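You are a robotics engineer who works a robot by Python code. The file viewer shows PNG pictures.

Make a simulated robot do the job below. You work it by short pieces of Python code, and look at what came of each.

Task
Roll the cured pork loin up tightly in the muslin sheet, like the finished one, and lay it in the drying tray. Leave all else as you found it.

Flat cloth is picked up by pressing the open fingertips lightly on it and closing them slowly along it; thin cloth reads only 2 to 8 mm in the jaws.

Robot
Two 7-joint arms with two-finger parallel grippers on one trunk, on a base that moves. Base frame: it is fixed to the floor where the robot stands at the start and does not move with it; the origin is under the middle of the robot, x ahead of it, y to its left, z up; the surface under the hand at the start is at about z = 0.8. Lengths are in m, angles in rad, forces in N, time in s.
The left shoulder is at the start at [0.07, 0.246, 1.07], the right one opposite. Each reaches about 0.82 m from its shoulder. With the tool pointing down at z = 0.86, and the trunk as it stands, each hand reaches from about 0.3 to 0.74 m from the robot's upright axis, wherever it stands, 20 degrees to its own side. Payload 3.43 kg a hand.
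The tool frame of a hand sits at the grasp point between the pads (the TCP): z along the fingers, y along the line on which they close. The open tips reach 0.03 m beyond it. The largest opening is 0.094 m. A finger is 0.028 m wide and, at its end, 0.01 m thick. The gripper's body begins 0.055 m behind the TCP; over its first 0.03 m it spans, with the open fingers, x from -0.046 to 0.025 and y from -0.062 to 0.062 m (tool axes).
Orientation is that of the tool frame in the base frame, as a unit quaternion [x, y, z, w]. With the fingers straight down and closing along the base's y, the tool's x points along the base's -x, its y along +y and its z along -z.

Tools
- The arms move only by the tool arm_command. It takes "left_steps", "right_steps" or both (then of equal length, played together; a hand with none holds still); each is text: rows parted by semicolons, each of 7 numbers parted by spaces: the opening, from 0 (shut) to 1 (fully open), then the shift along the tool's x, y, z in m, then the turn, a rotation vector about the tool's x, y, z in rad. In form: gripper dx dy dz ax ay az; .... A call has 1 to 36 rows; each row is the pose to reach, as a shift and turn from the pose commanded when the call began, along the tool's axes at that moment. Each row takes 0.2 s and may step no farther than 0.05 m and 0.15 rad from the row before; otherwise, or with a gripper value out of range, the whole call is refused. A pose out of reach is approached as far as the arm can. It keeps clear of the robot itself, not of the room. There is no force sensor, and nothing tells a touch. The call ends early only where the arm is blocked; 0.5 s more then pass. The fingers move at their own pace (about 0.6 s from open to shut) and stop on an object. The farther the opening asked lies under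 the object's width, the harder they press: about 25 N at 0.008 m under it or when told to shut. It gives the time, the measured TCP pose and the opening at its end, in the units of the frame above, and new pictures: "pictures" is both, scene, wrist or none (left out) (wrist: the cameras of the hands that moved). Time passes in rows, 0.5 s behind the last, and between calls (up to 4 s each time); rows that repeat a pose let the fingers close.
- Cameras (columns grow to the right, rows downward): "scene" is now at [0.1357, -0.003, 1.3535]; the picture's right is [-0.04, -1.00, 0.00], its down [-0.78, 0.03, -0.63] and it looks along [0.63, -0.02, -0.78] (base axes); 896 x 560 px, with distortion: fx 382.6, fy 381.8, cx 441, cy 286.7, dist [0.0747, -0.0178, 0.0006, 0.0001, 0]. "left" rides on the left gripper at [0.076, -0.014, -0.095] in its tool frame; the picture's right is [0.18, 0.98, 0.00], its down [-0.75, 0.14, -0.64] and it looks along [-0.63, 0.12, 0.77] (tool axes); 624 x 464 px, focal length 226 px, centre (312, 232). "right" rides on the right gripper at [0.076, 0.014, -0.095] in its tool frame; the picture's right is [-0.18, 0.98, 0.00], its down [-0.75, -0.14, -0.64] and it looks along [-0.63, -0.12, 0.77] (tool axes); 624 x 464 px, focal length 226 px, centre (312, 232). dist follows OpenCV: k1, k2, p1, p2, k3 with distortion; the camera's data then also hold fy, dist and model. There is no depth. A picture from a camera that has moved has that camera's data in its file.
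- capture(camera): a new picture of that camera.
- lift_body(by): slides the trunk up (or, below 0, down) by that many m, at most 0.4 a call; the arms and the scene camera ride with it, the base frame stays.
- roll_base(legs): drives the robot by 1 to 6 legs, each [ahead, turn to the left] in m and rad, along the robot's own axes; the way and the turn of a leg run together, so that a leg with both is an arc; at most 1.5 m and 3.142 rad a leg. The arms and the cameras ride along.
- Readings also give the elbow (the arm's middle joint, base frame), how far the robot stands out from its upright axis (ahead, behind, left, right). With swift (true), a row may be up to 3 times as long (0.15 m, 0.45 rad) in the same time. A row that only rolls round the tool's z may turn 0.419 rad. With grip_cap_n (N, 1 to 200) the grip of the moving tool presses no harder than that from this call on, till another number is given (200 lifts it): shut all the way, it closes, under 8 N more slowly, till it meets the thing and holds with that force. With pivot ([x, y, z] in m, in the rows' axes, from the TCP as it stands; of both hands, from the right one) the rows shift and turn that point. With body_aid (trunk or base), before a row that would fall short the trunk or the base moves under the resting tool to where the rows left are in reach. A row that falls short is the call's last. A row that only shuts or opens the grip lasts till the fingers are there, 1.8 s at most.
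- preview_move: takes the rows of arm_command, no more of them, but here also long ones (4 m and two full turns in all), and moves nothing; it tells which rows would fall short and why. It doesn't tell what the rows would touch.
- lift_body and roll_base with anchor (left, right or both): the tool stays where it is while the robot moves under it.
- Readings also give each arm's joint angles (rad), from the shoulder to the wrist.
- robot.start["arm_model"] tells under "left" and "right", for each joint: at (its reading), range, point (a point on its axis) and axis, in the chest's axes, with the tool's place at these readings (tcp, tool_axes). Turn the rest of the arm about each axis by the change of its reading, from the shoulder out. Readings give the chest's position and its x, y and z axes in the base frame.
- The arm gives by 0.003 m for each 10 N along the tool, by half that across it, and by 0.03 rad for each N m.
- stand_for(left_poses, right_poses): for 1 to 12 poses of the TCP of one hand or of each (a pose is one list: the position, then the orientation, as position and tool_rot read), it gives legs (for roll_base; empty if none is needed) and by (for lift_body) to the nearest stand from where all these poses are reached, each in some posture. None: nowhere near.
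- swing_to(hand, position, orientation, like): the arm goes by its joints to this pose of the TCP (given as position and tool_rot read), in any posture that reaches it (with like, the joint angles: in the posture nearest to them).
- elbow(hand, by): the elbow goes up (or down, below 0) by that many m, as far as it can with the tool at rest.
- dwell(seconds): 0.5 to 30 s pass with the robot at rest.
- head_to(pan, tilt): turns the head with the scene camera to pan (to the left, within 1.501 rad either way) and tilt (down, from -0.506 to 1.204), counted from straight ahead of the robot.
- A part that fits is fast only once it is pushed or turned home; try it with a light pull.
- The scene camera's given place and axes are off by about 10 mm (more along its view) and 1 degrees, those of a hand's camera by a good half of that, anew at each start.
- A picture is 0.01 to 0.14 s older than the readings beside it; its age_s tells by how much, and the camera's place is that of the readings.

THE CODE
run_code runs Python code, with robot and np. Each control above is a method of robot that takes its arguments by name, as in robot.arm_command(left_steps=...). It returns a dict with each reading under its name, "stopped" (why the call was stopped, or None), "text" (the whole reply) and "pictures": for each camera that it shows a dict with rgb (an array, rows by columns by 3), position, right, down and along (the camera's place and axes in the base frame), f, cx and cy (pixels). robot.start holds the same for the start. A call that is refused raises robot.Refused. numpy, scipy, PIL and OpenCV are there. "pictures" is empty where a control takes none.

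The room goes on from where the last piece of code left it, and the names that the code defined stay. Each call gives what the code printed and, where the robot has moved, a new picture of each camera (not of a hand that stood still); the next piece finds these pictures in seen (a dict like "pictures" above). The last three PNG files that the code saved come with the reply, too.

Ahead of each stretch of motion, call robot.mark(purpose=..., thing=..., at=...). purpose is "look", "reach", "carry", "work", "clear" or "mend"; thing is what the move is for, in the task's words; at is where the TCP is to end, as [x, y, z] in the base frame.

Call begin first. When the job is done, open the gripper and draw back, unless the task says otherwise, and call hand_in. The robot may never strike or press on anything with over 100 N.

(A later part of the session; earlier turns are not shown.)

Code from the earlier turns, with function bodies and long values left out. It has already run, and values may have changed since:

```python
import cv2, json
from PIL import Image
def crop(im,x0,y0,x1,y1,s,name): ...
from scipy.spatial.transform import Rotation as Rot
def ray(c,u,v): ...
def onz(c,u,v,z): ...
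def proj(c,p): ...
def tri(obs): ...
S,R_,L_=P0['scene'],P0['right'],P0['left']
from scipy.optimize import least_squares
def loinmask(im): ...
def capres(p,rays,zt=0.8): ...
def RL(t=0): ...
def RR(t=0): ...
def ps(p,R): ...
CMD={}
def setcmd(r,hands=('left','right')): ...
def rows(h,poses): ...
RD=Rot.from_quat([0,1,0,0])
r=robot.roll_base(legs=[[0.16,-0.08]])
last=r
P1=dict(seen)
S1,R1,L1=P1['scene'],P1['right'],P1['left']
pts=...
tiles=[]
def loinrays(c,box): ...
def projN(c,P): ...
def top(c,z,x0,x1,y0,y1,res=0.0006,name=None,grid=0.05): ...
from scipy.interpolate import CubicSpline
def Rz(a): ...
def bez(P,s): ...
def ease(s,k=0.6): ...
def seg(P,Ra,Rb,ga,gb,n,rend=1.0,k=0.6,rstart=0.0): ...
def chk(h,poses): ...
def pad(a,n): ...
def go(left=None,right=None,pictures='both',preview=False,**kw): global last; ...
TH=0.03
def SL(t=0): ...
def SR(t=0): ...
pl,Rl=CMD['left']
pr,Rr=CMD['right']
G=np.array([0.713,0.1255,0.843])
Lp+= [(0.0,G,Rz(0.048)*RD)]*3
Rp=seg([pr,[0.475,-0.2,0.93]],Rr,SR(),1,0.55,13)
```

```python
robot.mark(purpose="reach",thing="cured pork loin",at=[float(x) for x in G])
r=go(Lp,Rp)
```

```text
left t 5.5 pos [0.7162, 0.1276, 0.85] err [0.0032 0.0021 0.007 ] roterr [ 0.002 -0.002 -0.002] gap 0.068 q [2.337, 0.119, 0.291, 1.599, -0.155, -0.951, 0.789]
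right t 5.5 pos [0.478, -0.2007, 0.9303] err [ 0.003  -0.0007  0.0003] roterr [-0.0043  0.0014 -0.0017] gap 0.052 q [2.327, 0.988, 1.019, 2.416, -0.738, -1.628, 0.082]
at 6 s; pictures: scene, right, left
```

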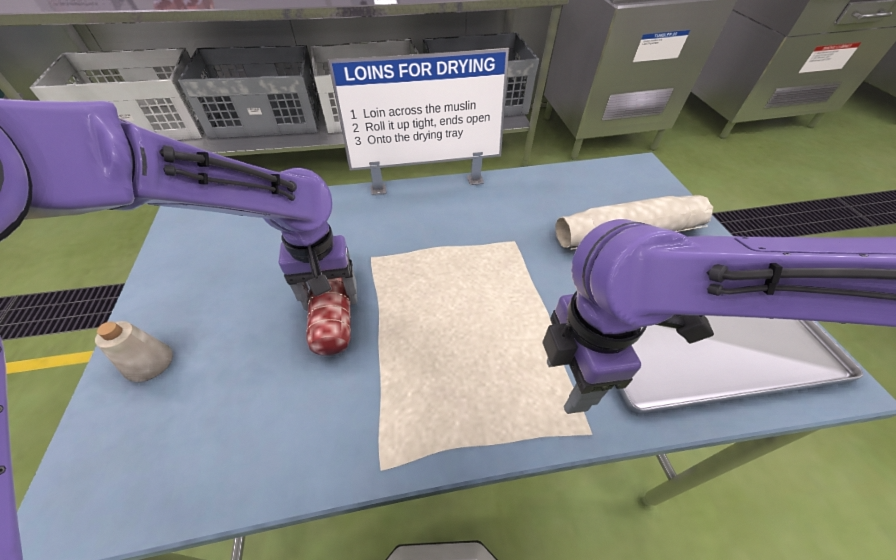

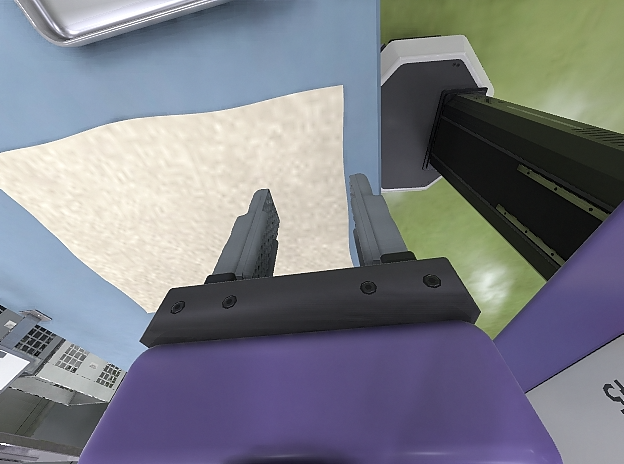

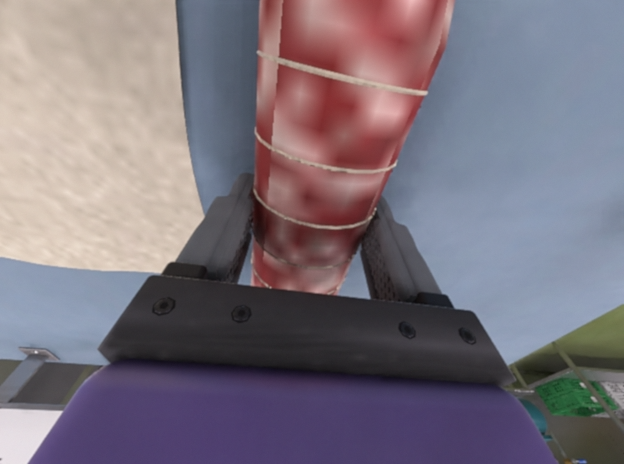

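```python
print(last['text'])
P2=dict(seen)
crop(P2['scene']['rgb'],540,175,730,275,7,'a.png')
for n,(u,v) in dict(l=(563,233),r=(708,210)).items(): print(n,onz(P2['scene'],u,v,0.836))
TH=0.026
C0=np.array([0.638,-0.1005,0.852])
pl,Rl=CMD['left']
Lp=seg([pl,pl+[0,0,0.075],[0.70,0.06,0.925],[C0[0],C0[1],0.92],[C0[0],C0[1],0.90],C0],Rl,SL(),0,0,17,rend=0.86,rstart=0.1)
go(Lp,preview=True)
for g,p,R in Lp: print(p,np.round(R.as_matrix()[:2,0],2))
```

```text
time: 5.5
left_position: [0.7162, 0.1276, 0.85]
left_tool_rot: [-0.023, 1.0, 0.001, 0.001]
left_finger_gap: 0.068
left_joint angles: [2.337, 0.119, 0.291, 1.599, -0.155, -0.951, 0.789]
left_elbow: [0.4786, 0.2412, 1.2489]
right_position: [0.478, -0.2007, 0.9303]
right_tool_rot: [0.717, -0.697, 0.001, 0.002]
right_finger_gap: 0.052
right_joint angles: [2.327, 0.988, 1.019, 2.416, -0.738, -1.628, 0.082]
right_elbow: [0.3339, -0.4971, 1.1804]
left joints allow a turn about the tool's z of: [4.538, -2.269]
right joints allow a turn about the tool's z of: [3.491, -3.316]
trunk travel left (down, up): [-0.65, 0.19]
robot x, y, heading: [0.1617, -0.0035, -0.085]
stands out: [0.6, 0.272, 0.333, 0.547]
chest position: [0.159, -0.0061, 1.068]
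chest axes: [[0.9966, -0.0818, 0.0018], [0.0818, 0.9966, 0.0001], [-0.0018, 0.0001, 1.0]]
head pan, tilt: [-0.035, 0.89]
l [ 0.8159 -0.3209  0.836 ]
r [ 0.8443 -0.6232  0.836 ]
[(17, np.float64(0.0313), 0.135)]
every row is in reach
[0.7129 0.1249 0.8535] [-1.   -0.05]
[0.7123 0.1222 0.8661] [-1.   -0.02]
[0.7106 0.1158 0.8791] [-1.    0.09]
[0.7075 0.1044 0.8911] [-0.98  0.2 ]
[0.7025 0.087  0.901 ] [-0.95  0.32]
[0.6954 0.064  0.9082] [-0.9   0.44]
[0.6865 0.0365 0.9125] [-0.83  0.56]
[0.6765 0.0069 0.9139] [-0.75  0.66]
[ 0.6664 -0.0223  0.9126] [-0.65  0.76]
[ 0.6572 -0.0483  0.9089] [-0.54  0.84]
[ 0.6496 -0.0692  0.903 ] [-0.43  0.9 ]
[ 0.6441 -0.0842  0.8954] [-0.31  0.95]
[ 0.6407 -0.0934  0.8865] [-0.2   0.98]
[ 0.6389 -0.0981  0.877 ] [-0.09  1.  ]
[ 0.6382 -0.1     0.8675] [-0.03  1.  ]
[ 0.638  -0.1005  0.8588] [-0.03  1.  ]
[ 0.638  -0.1005  0.852 ] [-0.03  1.  ]
at 6 s; pictures: scene, a.png
```

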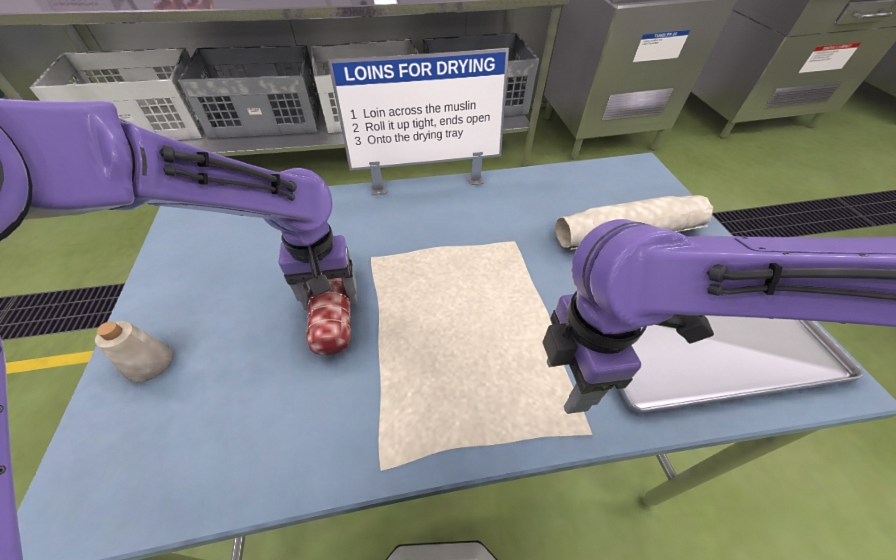

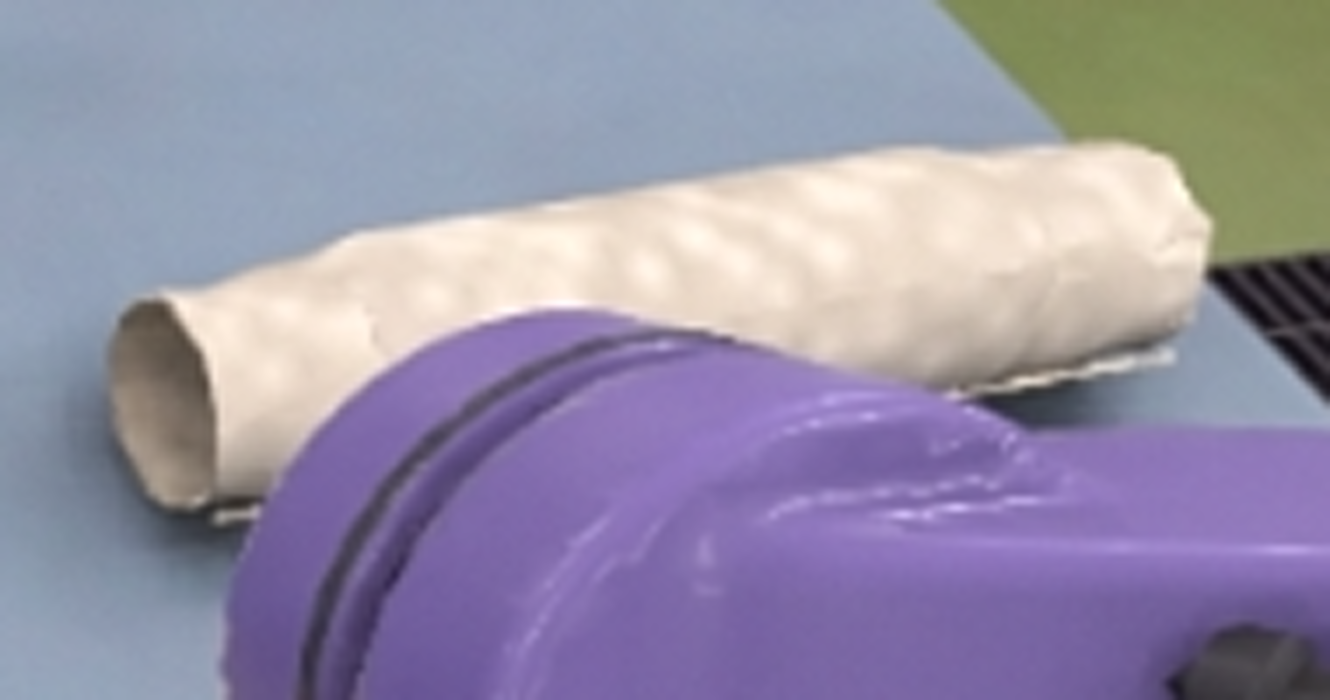

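```python
C0=np.array([0.636,-0.104,0.853])
Lp=seg([pl,pl+[0,0,0.085],[0.70,0.06,0.93],[C0[0],C0[1],0.92],[C0[0],C0[1],0.90],C0],Rl,SL(),0,0,17,rend=0.86,rstart=0.1)
robot.mark(purpose="carry",thing="cured pork loin",at=[float(x) for x in C0])
r=go(Lp)
```

```text
left t 9.4 pos [0.6395, -0.1054, 0.8502] err [ 0.0035 -0.0014 -0.0028] roterr [0.0027 0.0085 0.0023] gap 0.0 q [2.117, -0.126, 0.82, 1.401, -0.426, -1.185, -0.082]
at 9 s; pictures: scene, left
```

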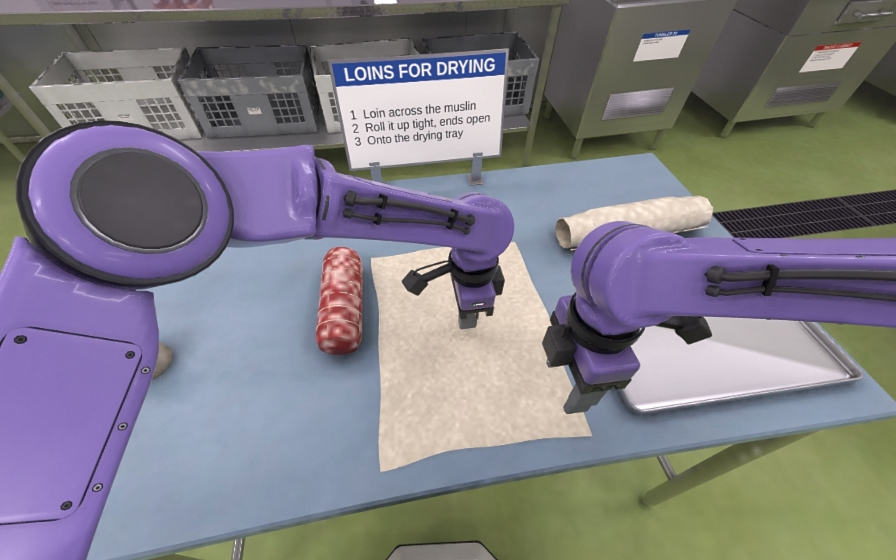

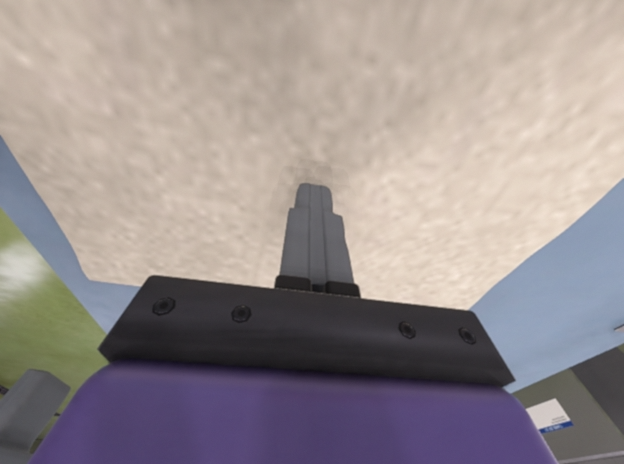

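```python
P3=dict(seen); print(last['text'])
L2=P2['left']
crop(L2['rgb'],160,0,480,320,3.4,'a.png')
crop(P2['scene']['rgb'],270,230,390,370,8,'b.png')
crop(P3['left']['rgb'],240,160,400,310,6,'c.png')
rs=loinrays(P3['scene'],(308,240,368,362)); f=least_squares(capres,[0.71,0.105,0.05,0.08,0.034],args=(rs,),diff_step=1e-3); print(f.x,np.std(f.fun))
# silhouette of the loin in the grasp picture
m=loinmask(L2['rgb']); E=[]
for v in range(5,170,8):
    us=np.where(m[v,230:480])[0]+230; E+=[(us.min()-0.5,v),(us.max()+0.5,v)]
rs=[ray(L2,u,v) for u,v in E]
for rr in (0.033,0.034,0.035,0.036):
    def cyl(p):
        a=np.array([np.cos(p[2]),np.sin(p[2]),p[3]]); c0=np.array([0.716,p[0],p[1]])
        return [abs((c0-o)@np.cross(a,d))/np.linalg.norm(np.cross(a,d))-rr for o,d in rs]
    f=least_squares(cyl,[0.127,0.834,0.05,0]); print(rr,f.x,np.std(f.fun))
# fingertip in tool frame from the shut picture
c=P3['left']; pt=np.array(last['left_position']); Rt=Rot.from_quat(last['left_tool_rot'])
for z in (0.02,0.025,0.03):
    print(z,[proj(c,pt+Rt.apply([x,0,z])) for x in (0.005,0.01,0.014)])
```

```text
time: 9.4
left_position: [0.6395, -0.1054, 0.8502]
left_tool_rot: [0.697, 0.717, -0.002, -0.004]
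left_finger_gap: 0.0
left_joint angles: [2.117, -0.126, 0.82, 1.401, -0.426, -1.185, -0.082]
left_elbow: [0.4988, 0.1576, 1.2008]
right_position: [0.4782, -0.2009, 0.9289]
right_tool_rot: [0.717, -0.697, 0.001, 0.003]
right_finger_gap: 0.052
right_joint angles: [2.321, 0.988, 1.018, 2.417, -0.747, -1.623, 0.082]
right_elbow: [0.3339, -0.4954, 1.1825]
left joints allow a turn about the tool's z of: [3.491, -1.222]
trunk travel left (down, up): [-0.65, 0.19]
robot x, y, heading: [0.1617, -0.0035, -0.085]
stands out: [0.542, 0.272, 0.309, 0.547]
chest position: [0.16, -0.0064, 1.0698]
chest axes: [[0.9966, -0.0818, -0.0002], [0.0818, 0.9966, 0.0002], [0.0002, -0.0002, 1.0]]
head pan, tilt: [-0.035, 0.89]
[0.7121 0.1023 0.0096 0.0729 0.034 ] 0.0009143480642012463
0.033 [0.1273 0.8391 0.0547 0.0793] 0.0004868690715224024
0.034 [0.1277 0.8357 0.0547 0.0793] 0.0005016226797566617
0.035 [0.1281 0.8323 0.0547 0.0793] 0.0005163762879695527
0.036 [0.1285 0.8289 0.0547 0.0793] 0.0005311298961703648
0.02 [array([314.0254, 201.3595]), array([315.6337, 194.2448]), array([316.9764, 188.3047])]
0.025 [array([313.9535, 197.0034]), array([315.5151, 189.987 ]), array([316.8173, 184.1358])]
0.03 [array([313.8853, 192.879 ]), array([315.4029, 185.9607]), array([316.667 , 180.1979])]
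at 9 s; pictures: a.png, b.png, c.png
```

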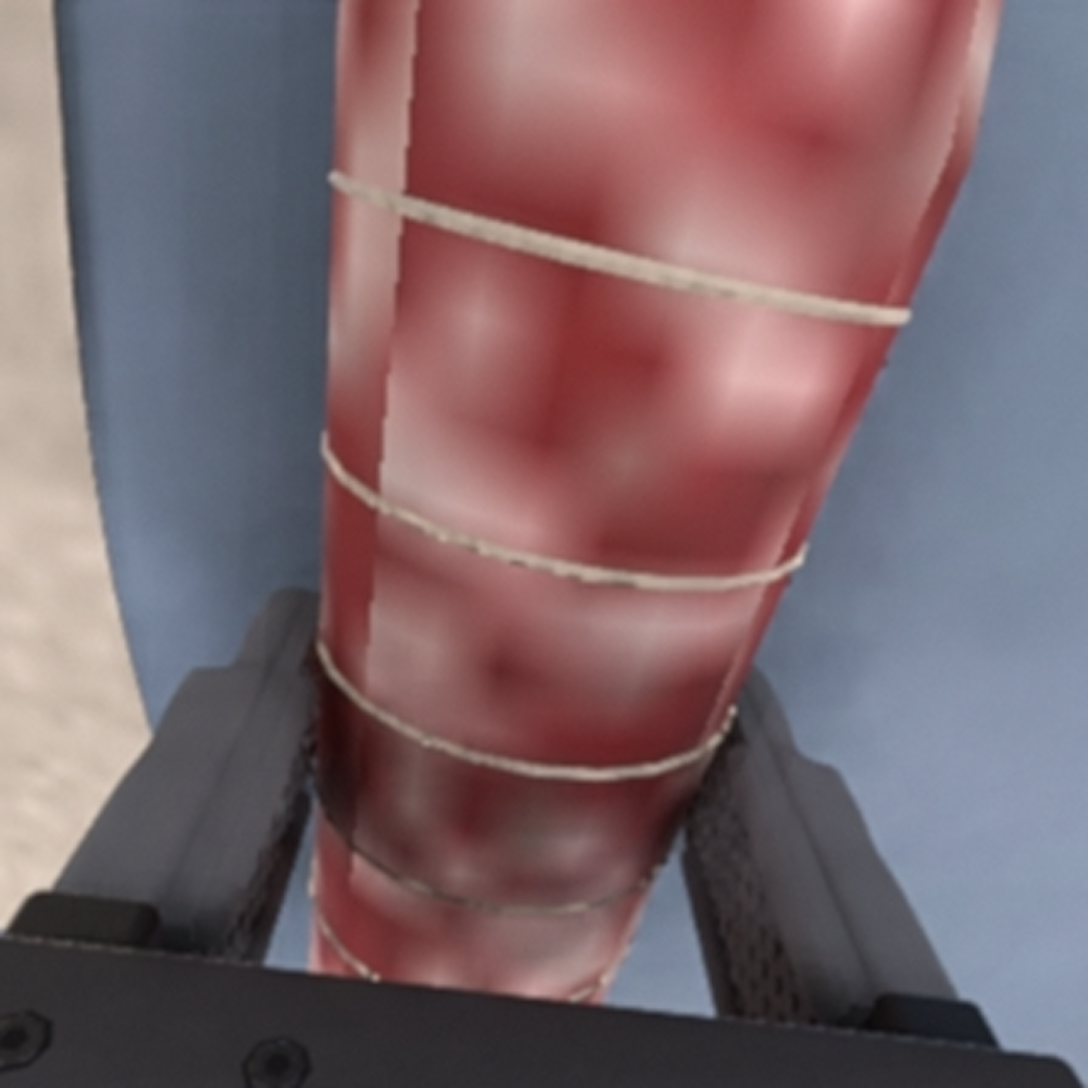

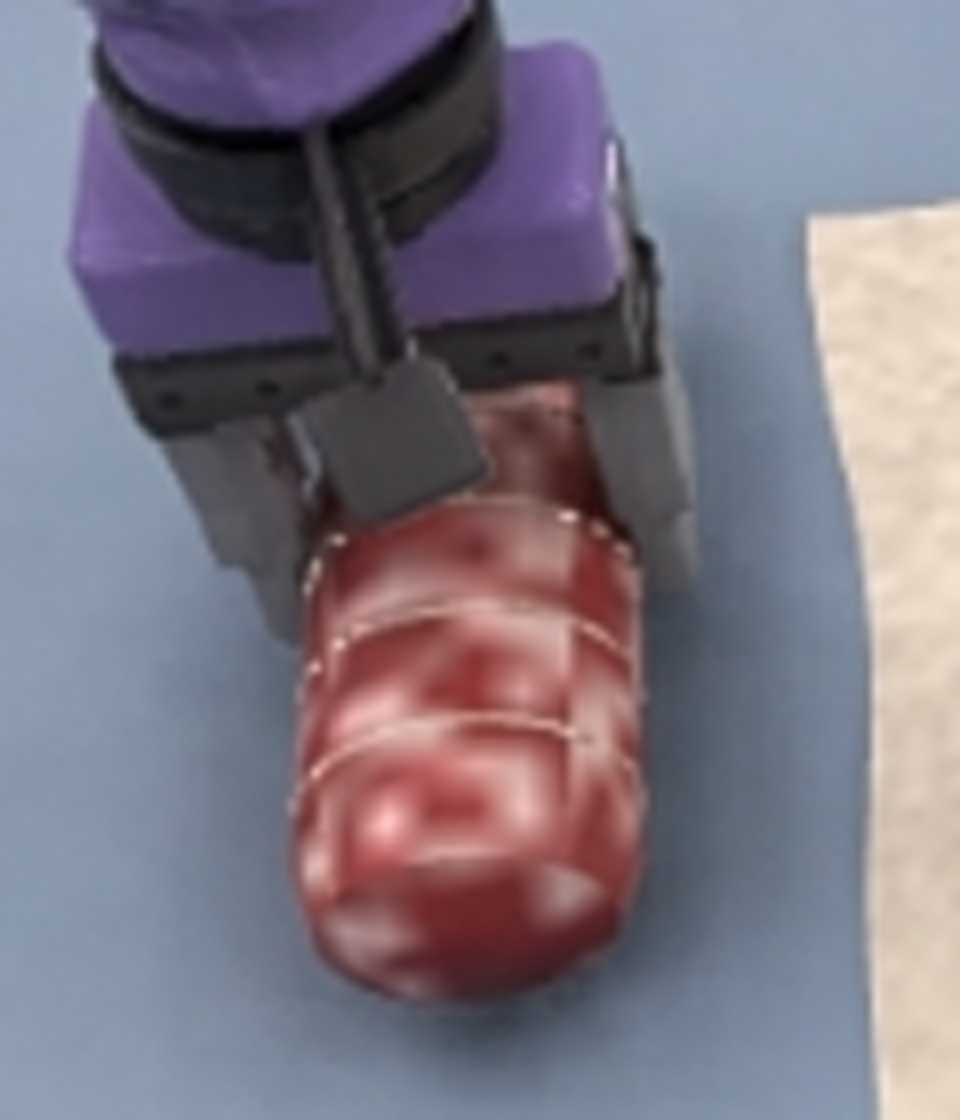

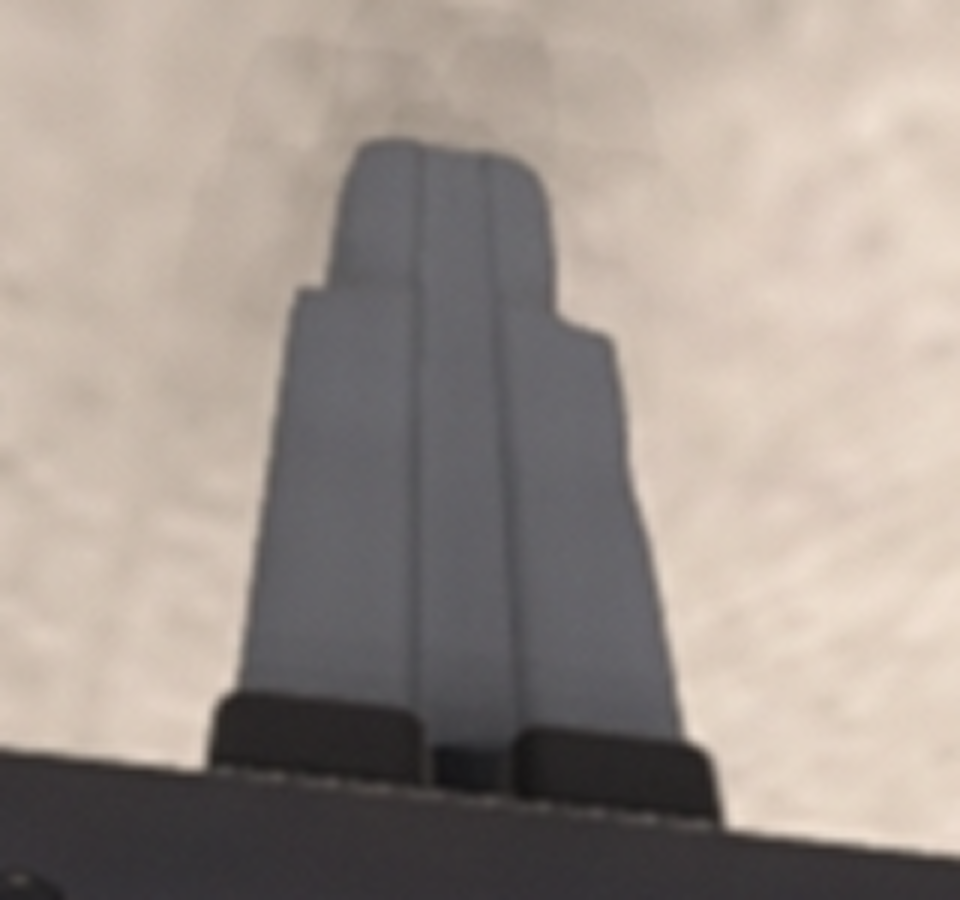

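```python
a=top(S1,0.85,0.58,0.85,0.05,0.19,0.0003); b=top(P3['scene'],0.85,0.58,0.85,0.03,0.17,0.0003)
Image.fromarray(np.hstack([a,b[:a.shape[0]]])).save('a.png')
R2=P2['right']; L3=P3['left']
pts2={'NL':[(S,404.3,360.5),(R_,482.6,127.3),(S1,380.3,471.7)],
'NR':[(S,584.7,348.2),(R_,279.2,169.8),(S1,592.2,436),(R1,272.6,55.7),(L3,88,279)],
'FR':[(S,532.3,197.3),(L_,53,241.5),(S1,515.2,241.3),(L1,51,183.5)],
'FL':[(S,402.4,203.7),(S1,370.3,257.4),(R1,487,242.2)]}
crop(R2['rgb'],0,60,400,340,3,'b.png'); crop(L3['rgb'],0,130,624,400,2,'c.png')
for z in (0.79,0.8,0.81,0.82):
    print(z,'R2 NR',onz(R2,343.5,85,z),'L3 NR',onz(L3,88,279,z),'R2 FR',onz(R2,-2,153,z))
```

```text
0.79 R2 NR [ 0.4425 -0.2455  0.79  ] L3 NR [ 0.4231 -0.2763  0.79  ] R2 FR [ 0.805  -0.2414  0.79  ]
0.8 R2 NR [ 0.4434 -0.2469  0.8   ] L3 NR [ 0.4359 -0.2605  0.8   ] R2 FR [ 0.7906 -0.243   0.8   ]
0.81 R2 NR [ 0.4444 -0.2482  0.81  ] L3 NR [ 0.4486 -0.2447  0.81  ] R2 FR [ 0.7762 -0.2445  0.81  ]
0.82 R2 NR [ 0.4454 -0.2495  0.82  ] L3 NR [ 0.4614 -0.2289  0.82  ] R2 FR [ 0.7617 -0.246   0.82  ]
at 9 s; pictures: a.png, b.png, c.png
```

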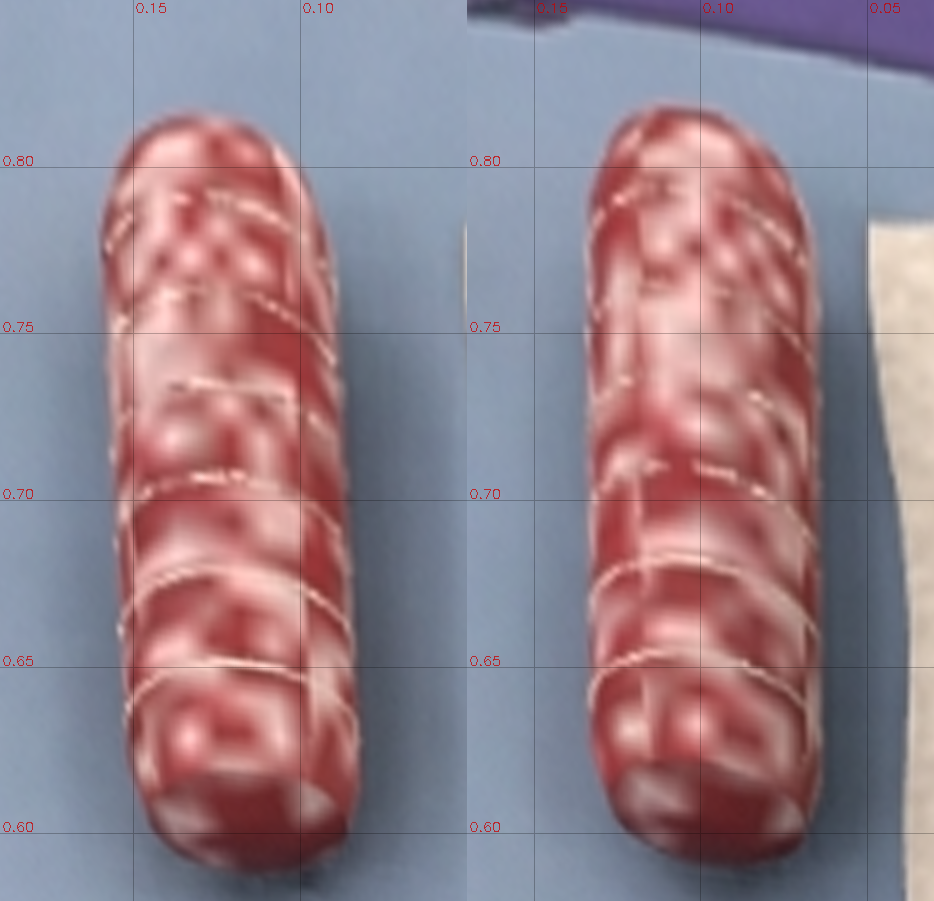

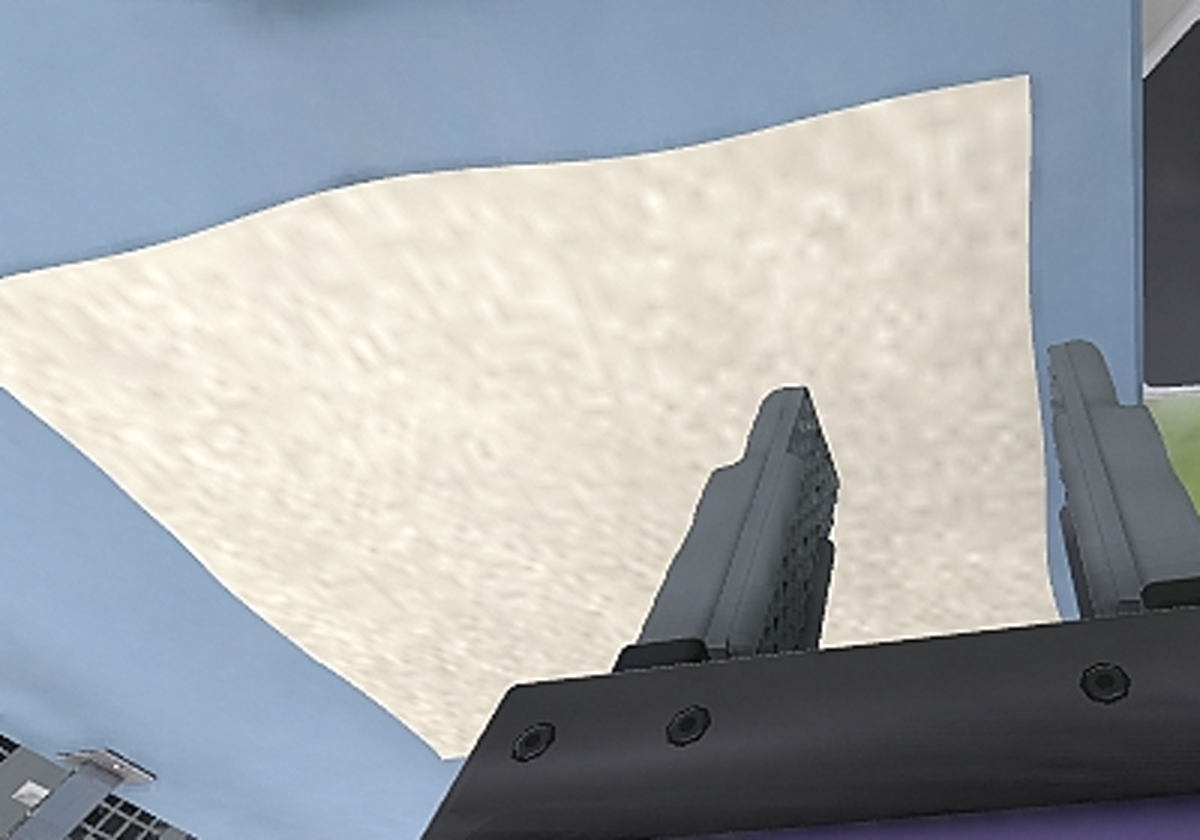

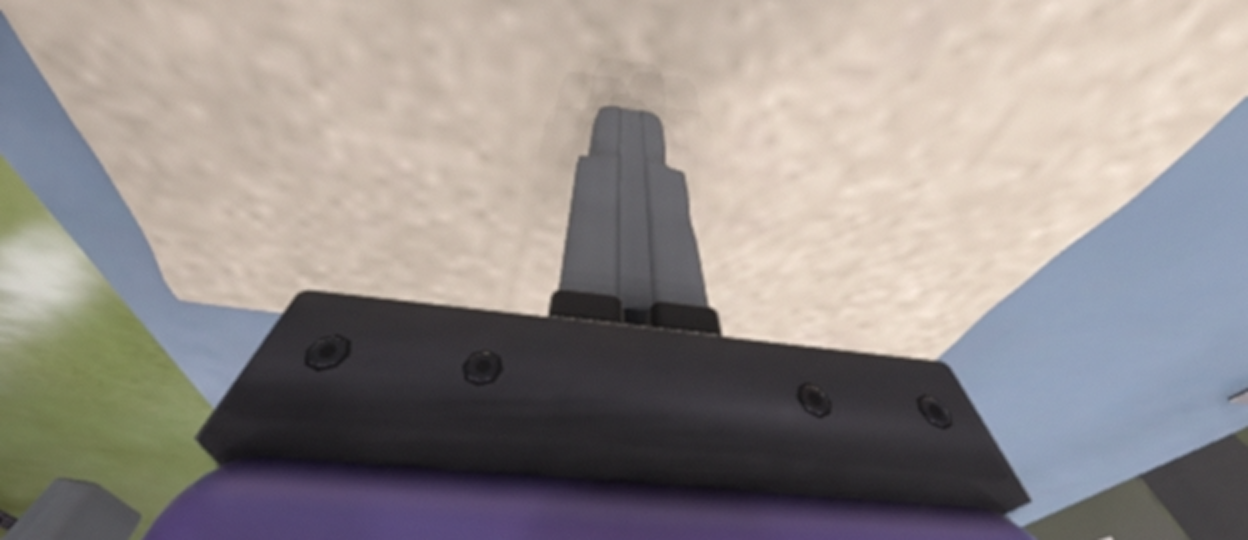

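```python
def corr(c,x):
    A=np.stack([c['right'],c['down'],c['along']],1); A2=A@Rot.from_rotvec(x[3:6]).as_matrix()
    d=dict(c); d['position']=c['position']+A@x[:3]; d['right'],d['down'],d['along']=A2.T; return d
views=[('scene',S),('scene',S1),('scene',P3['scene']),('right',R_),('right',R1),('right',R2),('left',L_),('left',L1),('left',L2),('left',L3)]
# cloth outline points in each view
def clothmask(im):
    f=cv2.GaussianBlur(im.astype(np.float32),(0,0),0.6); return f[...,0]-f[...,2]
def outline(c,P,N):
    g=clothmask(c['rgb']); gb=cv2.GaussianBlur(c['rgb'].astype(np.float32),(0,0),0.6); out=[]
    for k,(p,n) in enumerate(zip(P,N)):
        if (p-c['position'])@c['along']<0.03: continue
        a=proj(c,p); d=proj(c,p+n*0.005)-a; d/=np.linalg.norm(d); ts=np.arange(-11,11.01,0.25); uv=(a+ts[:,None]*d).astype(np.float32)
        H,W=g.shape
        if uv.min()<1 or uv[:,0].max()>W-2 or uv[:,1].max()>H-2: continue
        s=cv2.remap(g,uv[:,0:1],uv[:,1:2],cv2.INTER_LINEAR)[:,0]; col=cv2.remap(gb,uv[:,0:1],uv[:,1:2],cv2.INTER_LINEAR)[:,0]
        i0,i1=s[:6].mean(),s[-6:].mean()
        if not(i0>12 and i1<-25 and col[:6,1].mean()>160 and col[:,1].min()>100 and col[-6:,1].mean()>col[-6:,0].mean()+8): continue
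        j=np.where(s<(i0+i1)/2)[0][0]; out.append(uv[j].astype(float))
    return out
corn=np.array([[0.437,0.0445],[0.449,-0.251],[0.843,-0.238],[0.832,0.057]])
Pp=[];Nn=[];Ee=[]
for e in range(4):
    a,b=corn[e],corn[(e+1)%4]; t=(b-a)/np.linalg.norm(b-a); n=np.array([t[1],-t[0]]); n=n if n@(a-corn.mean(0))>0 else -n
    for s in np.linspace(0.04,0.96,30): Pp.append([*(a+s*(b-a)),0.802]); Nn.append([*n,0]); Ee.append(e)
Pp=np.array(Pp);Nn=np.array(Nn);Ee=np.array(Ee)
OB=[]
for vi,(n,c) in enumerate(views):
    cnt=[]
    for e in range(4):
        o=outline(c,Pp[Ee==e],Nn[Ee==e]); cnt.append(len(o))
        if o:
            A=np.stack([c['right'],c['down'],c['along']],1); OB.append((vi,e,np.array([ray(c,*uv)[1]@A for uv in o])))
    print(n,cnt)
K=12; idx={'scene':0,'right':6,'left':12}
def res(x):
    z=x[18]; out=[]
    for vi,e,D in OB:
        n,c=views[vi]; c=corr(c,x[idx[n]:idx[n]+6]); d=D@np.stack([c['right'],c['down'],c['along']]); t=(z-c['position'][2])/d[:,2]; Q=(c['position']+d*t[:,None])[:,:2]
        a,b=corn[e],corn[(e+1)%4]; L=np.linalg.norm(b-a); tt=(b-a)/L; nn=np.array([tt[1],-tt[0]])
        sp=CubicSpline(np.linspace(0,1,K),x[19+e*K:19+(e+1)*K]); out.append(((Q-a)@nn-sp((Q-a)@tt/L))/(0.0006+t*0.003))
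    out.append(x[0:3]/0.008); out.append(x[3:6]/0.012)
    for k in (6,12): out.append(x[k:k+3]/0.004); out.append(x[k+3:k+6]/0.007)
    out.append(x[19:]/0.05)
    return np.concatenate(out)
x0=np.zeros(19+4*K); x0[18]=0.8
f=least_squares(res,x0,loss='soft_l1',x_scale=0.003); XC={n:f.x[i:i+6] for n,i in idx.items()}
print(XC,'z',f.x[18],'sd',np.sqrt(np.linalg.inv(f.jac.T@f.jac)[18,18]),np.std(f.fun))
def cc(n,c): return corr(c,XC[n])
for zt in (f.x[18]-0.002,):
    rs=loinrays(cc('scene',P3['scene']),(308,240,368,362)); g=least_squares(capres,[0.71,0.105,0.05,0.08,0.034],args=(rs,zt),diff_step=1e-3); print(g.x)
    rs=loinrays(cc('scene',S1),(295,240,360,365)); g=least_squares(capres,[0.71,0.105,0.05,0.08,0.034],args=(rs,zt),diff_step=1e-3); print(g.x)
    rs=loinrays(cc('left',L1),(228,10,312,212)); g=least_squares(capres,[0.71,0.105,0.05,0.08,0.034],args=(rs,zt),diff_step=1e-3); print(g.x)
```

```text
scene [30, 17, 30, 30]
scene [30, 25, 30, 29]
scene [30, 14, 7, 13]
right [30, 18, 0, 12]
right [13, 30, 1, 20]
right [8, 25, 20, 0]
left [0, 9, 13, 17]
left [0, 0, 21, 16]
left [0, 0, 3, 1]
left [11, 2, 10, 0]
{'scene': array([-0.0059,  0.0047, -0.0123,  0.0054,  0.0087,  0.0046]), 'right': array([ 0.002 ,  0.0003, -0.007 ,  0.0045, -0.0035, -0.0069]), 'left': array([-0.0005, -0.0043,  0.0029,  0.0061,  0.0028,  0.    ])} z 0.7981698069477249 sd 0.004086273794974118 0.2322944560893871
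[0.7143 0.1059 0.0017 0.0747 0.0348]
[0.7117 0.1286 0.0413 0.0746 0.0351]
[0.7122 0.1298 0.0446 0.0736 0.0354]
at 9 s; pictures: none, as the robot has not moved
```

```python
p,R=CMD['left']; CMD['left']=(np.array([0.6393,-0.1047,0.8503]),Rot.from_rotvec([0.002,0.003,0.001])*R)
pl,Rl=CMD['left']; G=np.array([0.714,0.1055,0.835]); RG=Rz(0.004)*RD
Lp=seg([pl,pl+[0.01,0.02,0.09],[0.70,0.07,0.97],[G[0],G[1],0.98],[G[0],G[1],0.94],[G[0],G[1],0.88],G],Rl,RG,0,1,19,rend=0.68)
Lp=[(min(1,(i+1)/8),p,R) for i,(g,p,R) in enumerate(Lp)]
Lp+=[(1,G,RG)]*2+[(0.0,G,RG)]*2
go(Lp,preview=True)
for g,p,R in Lp: print(g,p,np.round(R.as_matrix()[:2,0],2))
```

```text
[(23, np.float64(0.0313), 0.132)]
every row is in reach
0.125 [ 0.6412 -0.1003  0.8637] [-0.13  0.99]
0.25 [ 0.6449 -0.0911  0.8799] [-0.24  0.97]
0.375 [ 0.6505 -0.0758  0.8972] [-0.35  0.94]
0.5 [ 0.658  -0.0547  0.9141] [-0.46  0.89]
0.625 [ 0.6668 -0.0294  0.9291] [-0.57  0.82]
0.75 [ 0.6763 -0.0021  0.9412] [-0.67  0.74]
0.875 [0.6856 0.0246 0.9496] [-0.77  0.64]
1 [0.6939 0.0485 0.9536] [-0.84  0.54]
1 [0.7007 0.0681 0.9529] [-0.9   0.43]
1 [0.7059 0.0828 0.9477] [-0.95  0.31]
1 [0.7095 0.093  0.9384] [-0.98  0.2 ]
1 [0.7117 0.0993 0.9258] [-1.    0.09]
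1 [0.713  0.1028 0.9108] [-1. -0.]
1 [0.7136 0.1045 0.8949] [-1. -0.]
1 [0.7139 0.1052 0.8791] [-1. -0.]
1 [0.714  0.1054 0.8645] [-1. -0.]
1 [0.714  0.1055 0.852 ] [-1. -0.]
1 [0.714  0.1055 0.8421] [-1. -0.]
1 [0.714  0.1055 0.835 ] [-1. -0.]
1 [0.714  0.1055 0.835 ] [-1. -0.]
1 [0.714  0.1055 0.835 ] [-1. -0.]
0.0 [0.714  0.1055 0.835 ] [-1. -0.]
0.0 [0.714  0.1055 0.835 ] [-1. -0.]
at 9 s; pictures: scene
```

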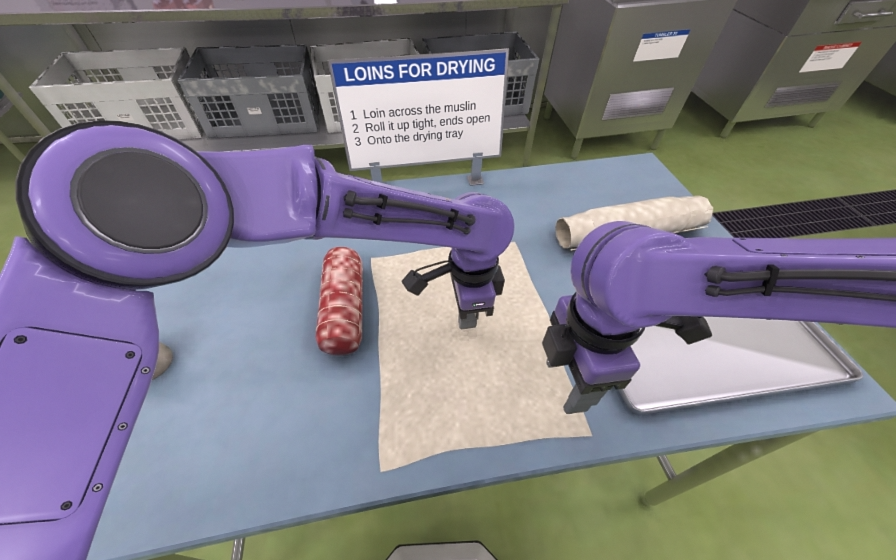

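```python
robot.mark(purpose="mend",thing="cured pork loin",at=[float(x) for x in G])
r=go(Lp[:19]); P4=dict(r['pictures'])
e=np.array(r['left_position'])-G
if np.abs(e).max()<0.005:
    r=go([(0.0,G,RG)]*2); P5=dict(r['pictures'])
Image.fromarray(P4['left']['rgb']).save('a.png')
```

```text
left t 13.8 pos [0.7135, 0.1054, 0.8355] err [-0.0005 -0.0001  0.0005] roterr [-0.002  0.002 -0.002] gap 0.094 q [2.293, 0.079, 0.318, 1.574, -0.155, -0.929, 0.775]
left t 14.6 pos [0.7136, 0.1057, 0.8353] err [-0.0004  0.0002  0.0003] roterr [-0.004  0.002 -0.002] gap 0.0711 q [2.292, 0.08, 0.318, 1.574, -0.155, -0.929, 0.773]
at 15 s; pictures: scene, left, a.png
```

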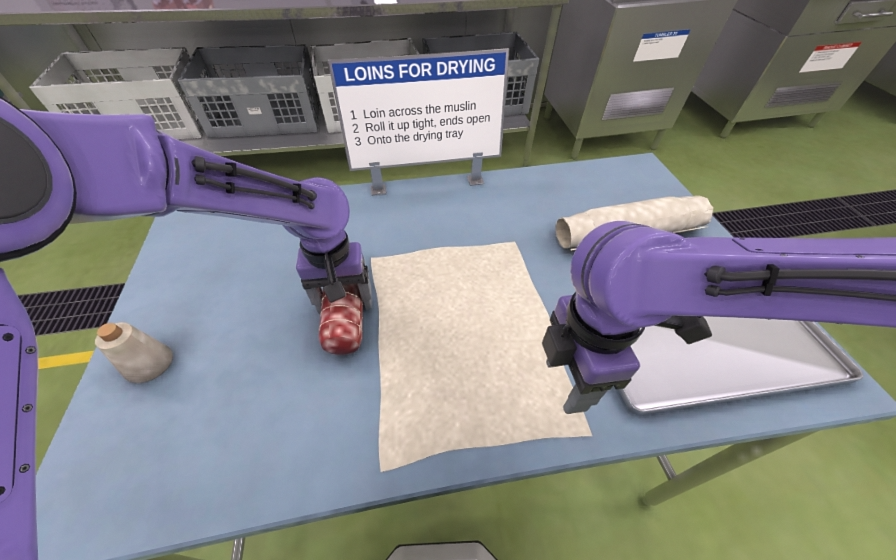

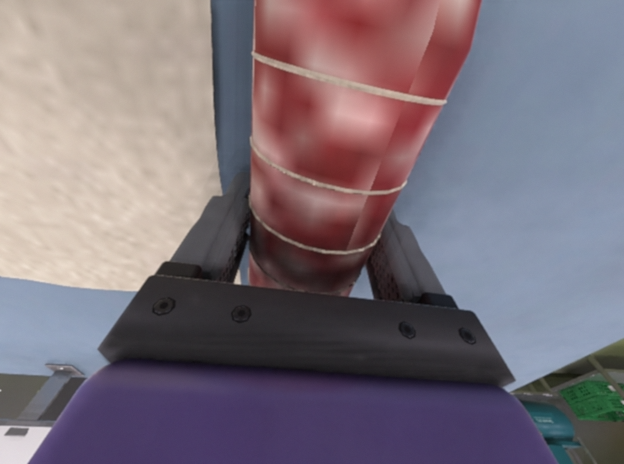

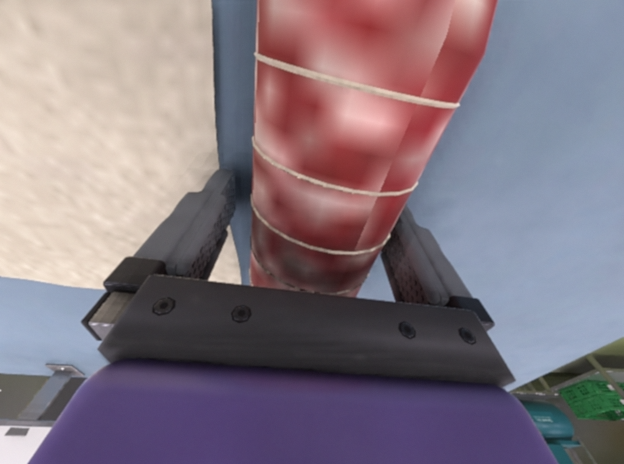

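```python
C0=np.array([0.640,-0.101,0.8385])
robot.mark(purpose="carry",thing="cured pork loin",at=[float(x) for x in C0])
pl,Rl=CMD['left']
r=go([(0,pl+[0,0,dz],Rl) for dz in (0.004,0.012,0.024,0.036)])
if r['left_finger_gap']>0.068:
    pl,Rl=CMD['left']
    Lp=seg([pl,[0.70,0.06,0.895],[C0[0],C0[1],0.89],[C0[0],C0[1],0.875],C0],Rl,SL(),0,0,16,rend=0.8)
    print(chk('left',Lp))
    r=go(Lp)
```

```text
left t 16.5 pos [0.714, 0.1039, 0.8726] err [ 0.     -0.0016  0.0016] roterr [-0.004  0.002 -0.002] gap 0.071 q [2.374, 0.091, 0.33, 1.59, -0.11, -1.011, 0.789]
(16, np.float64(0.0278), 0.133)
left t 20.1 pos [0.6408, -0.0998, 0.8378] err [ 0.0008  0.0012 -0.0007] roterr [-0.0029  0.0056 -0.0005] gap 0.071 q [2.098, -0.12, 0.812, 1.41, -0.456, -1.155, -0.086]
at 20 s; pictures: scene, left
```

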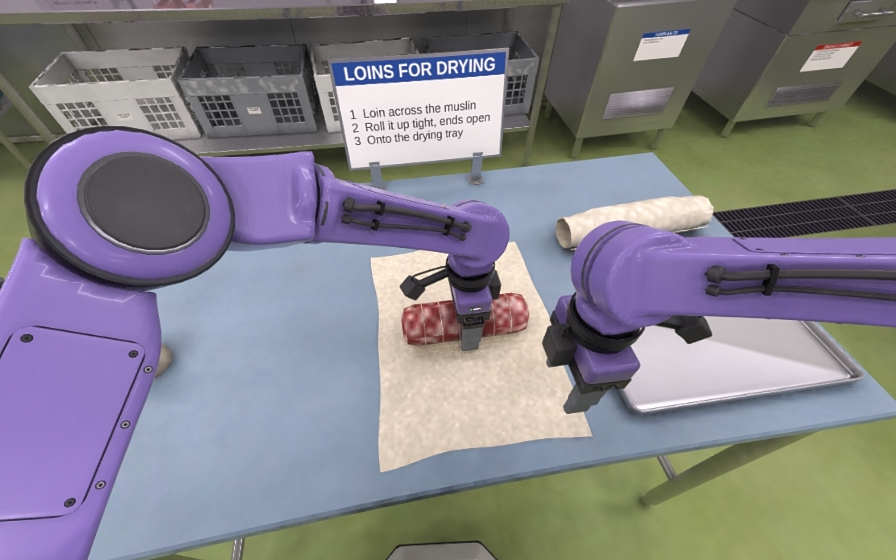

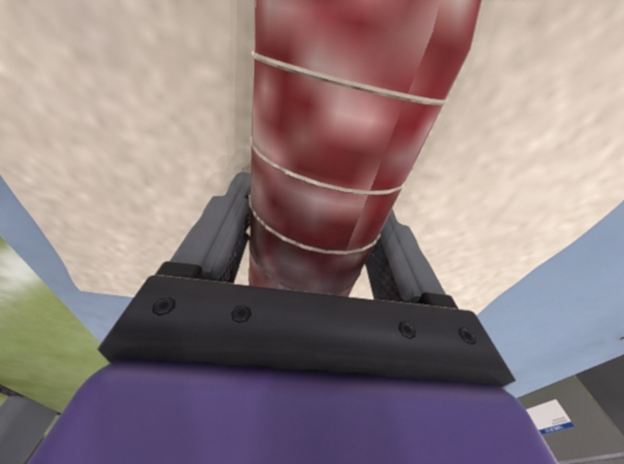

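```python
P6=dict(seen); Sc=cc('scene',P6['scene'])
a=top(Sc,0.80,0.40,0.88,-0.3,0.1,0.0006); b=top(Sc,0.836,0.40,0.88,-0.3,0.1,0.0006)
Image.fromarray(np.hstack([a,b])).save('a.png')
top(cc('scene',S1),0.80,0.40,0.88,-0.72,0.1,0.0006,'b.png')
top(cc('right',R2),0.80,0.40,0.60,-0.3,0.1,0.0003,'c.png',grid=0.02);
```

```text
at 20 s; pictures: a.png, b.png, c.png
```

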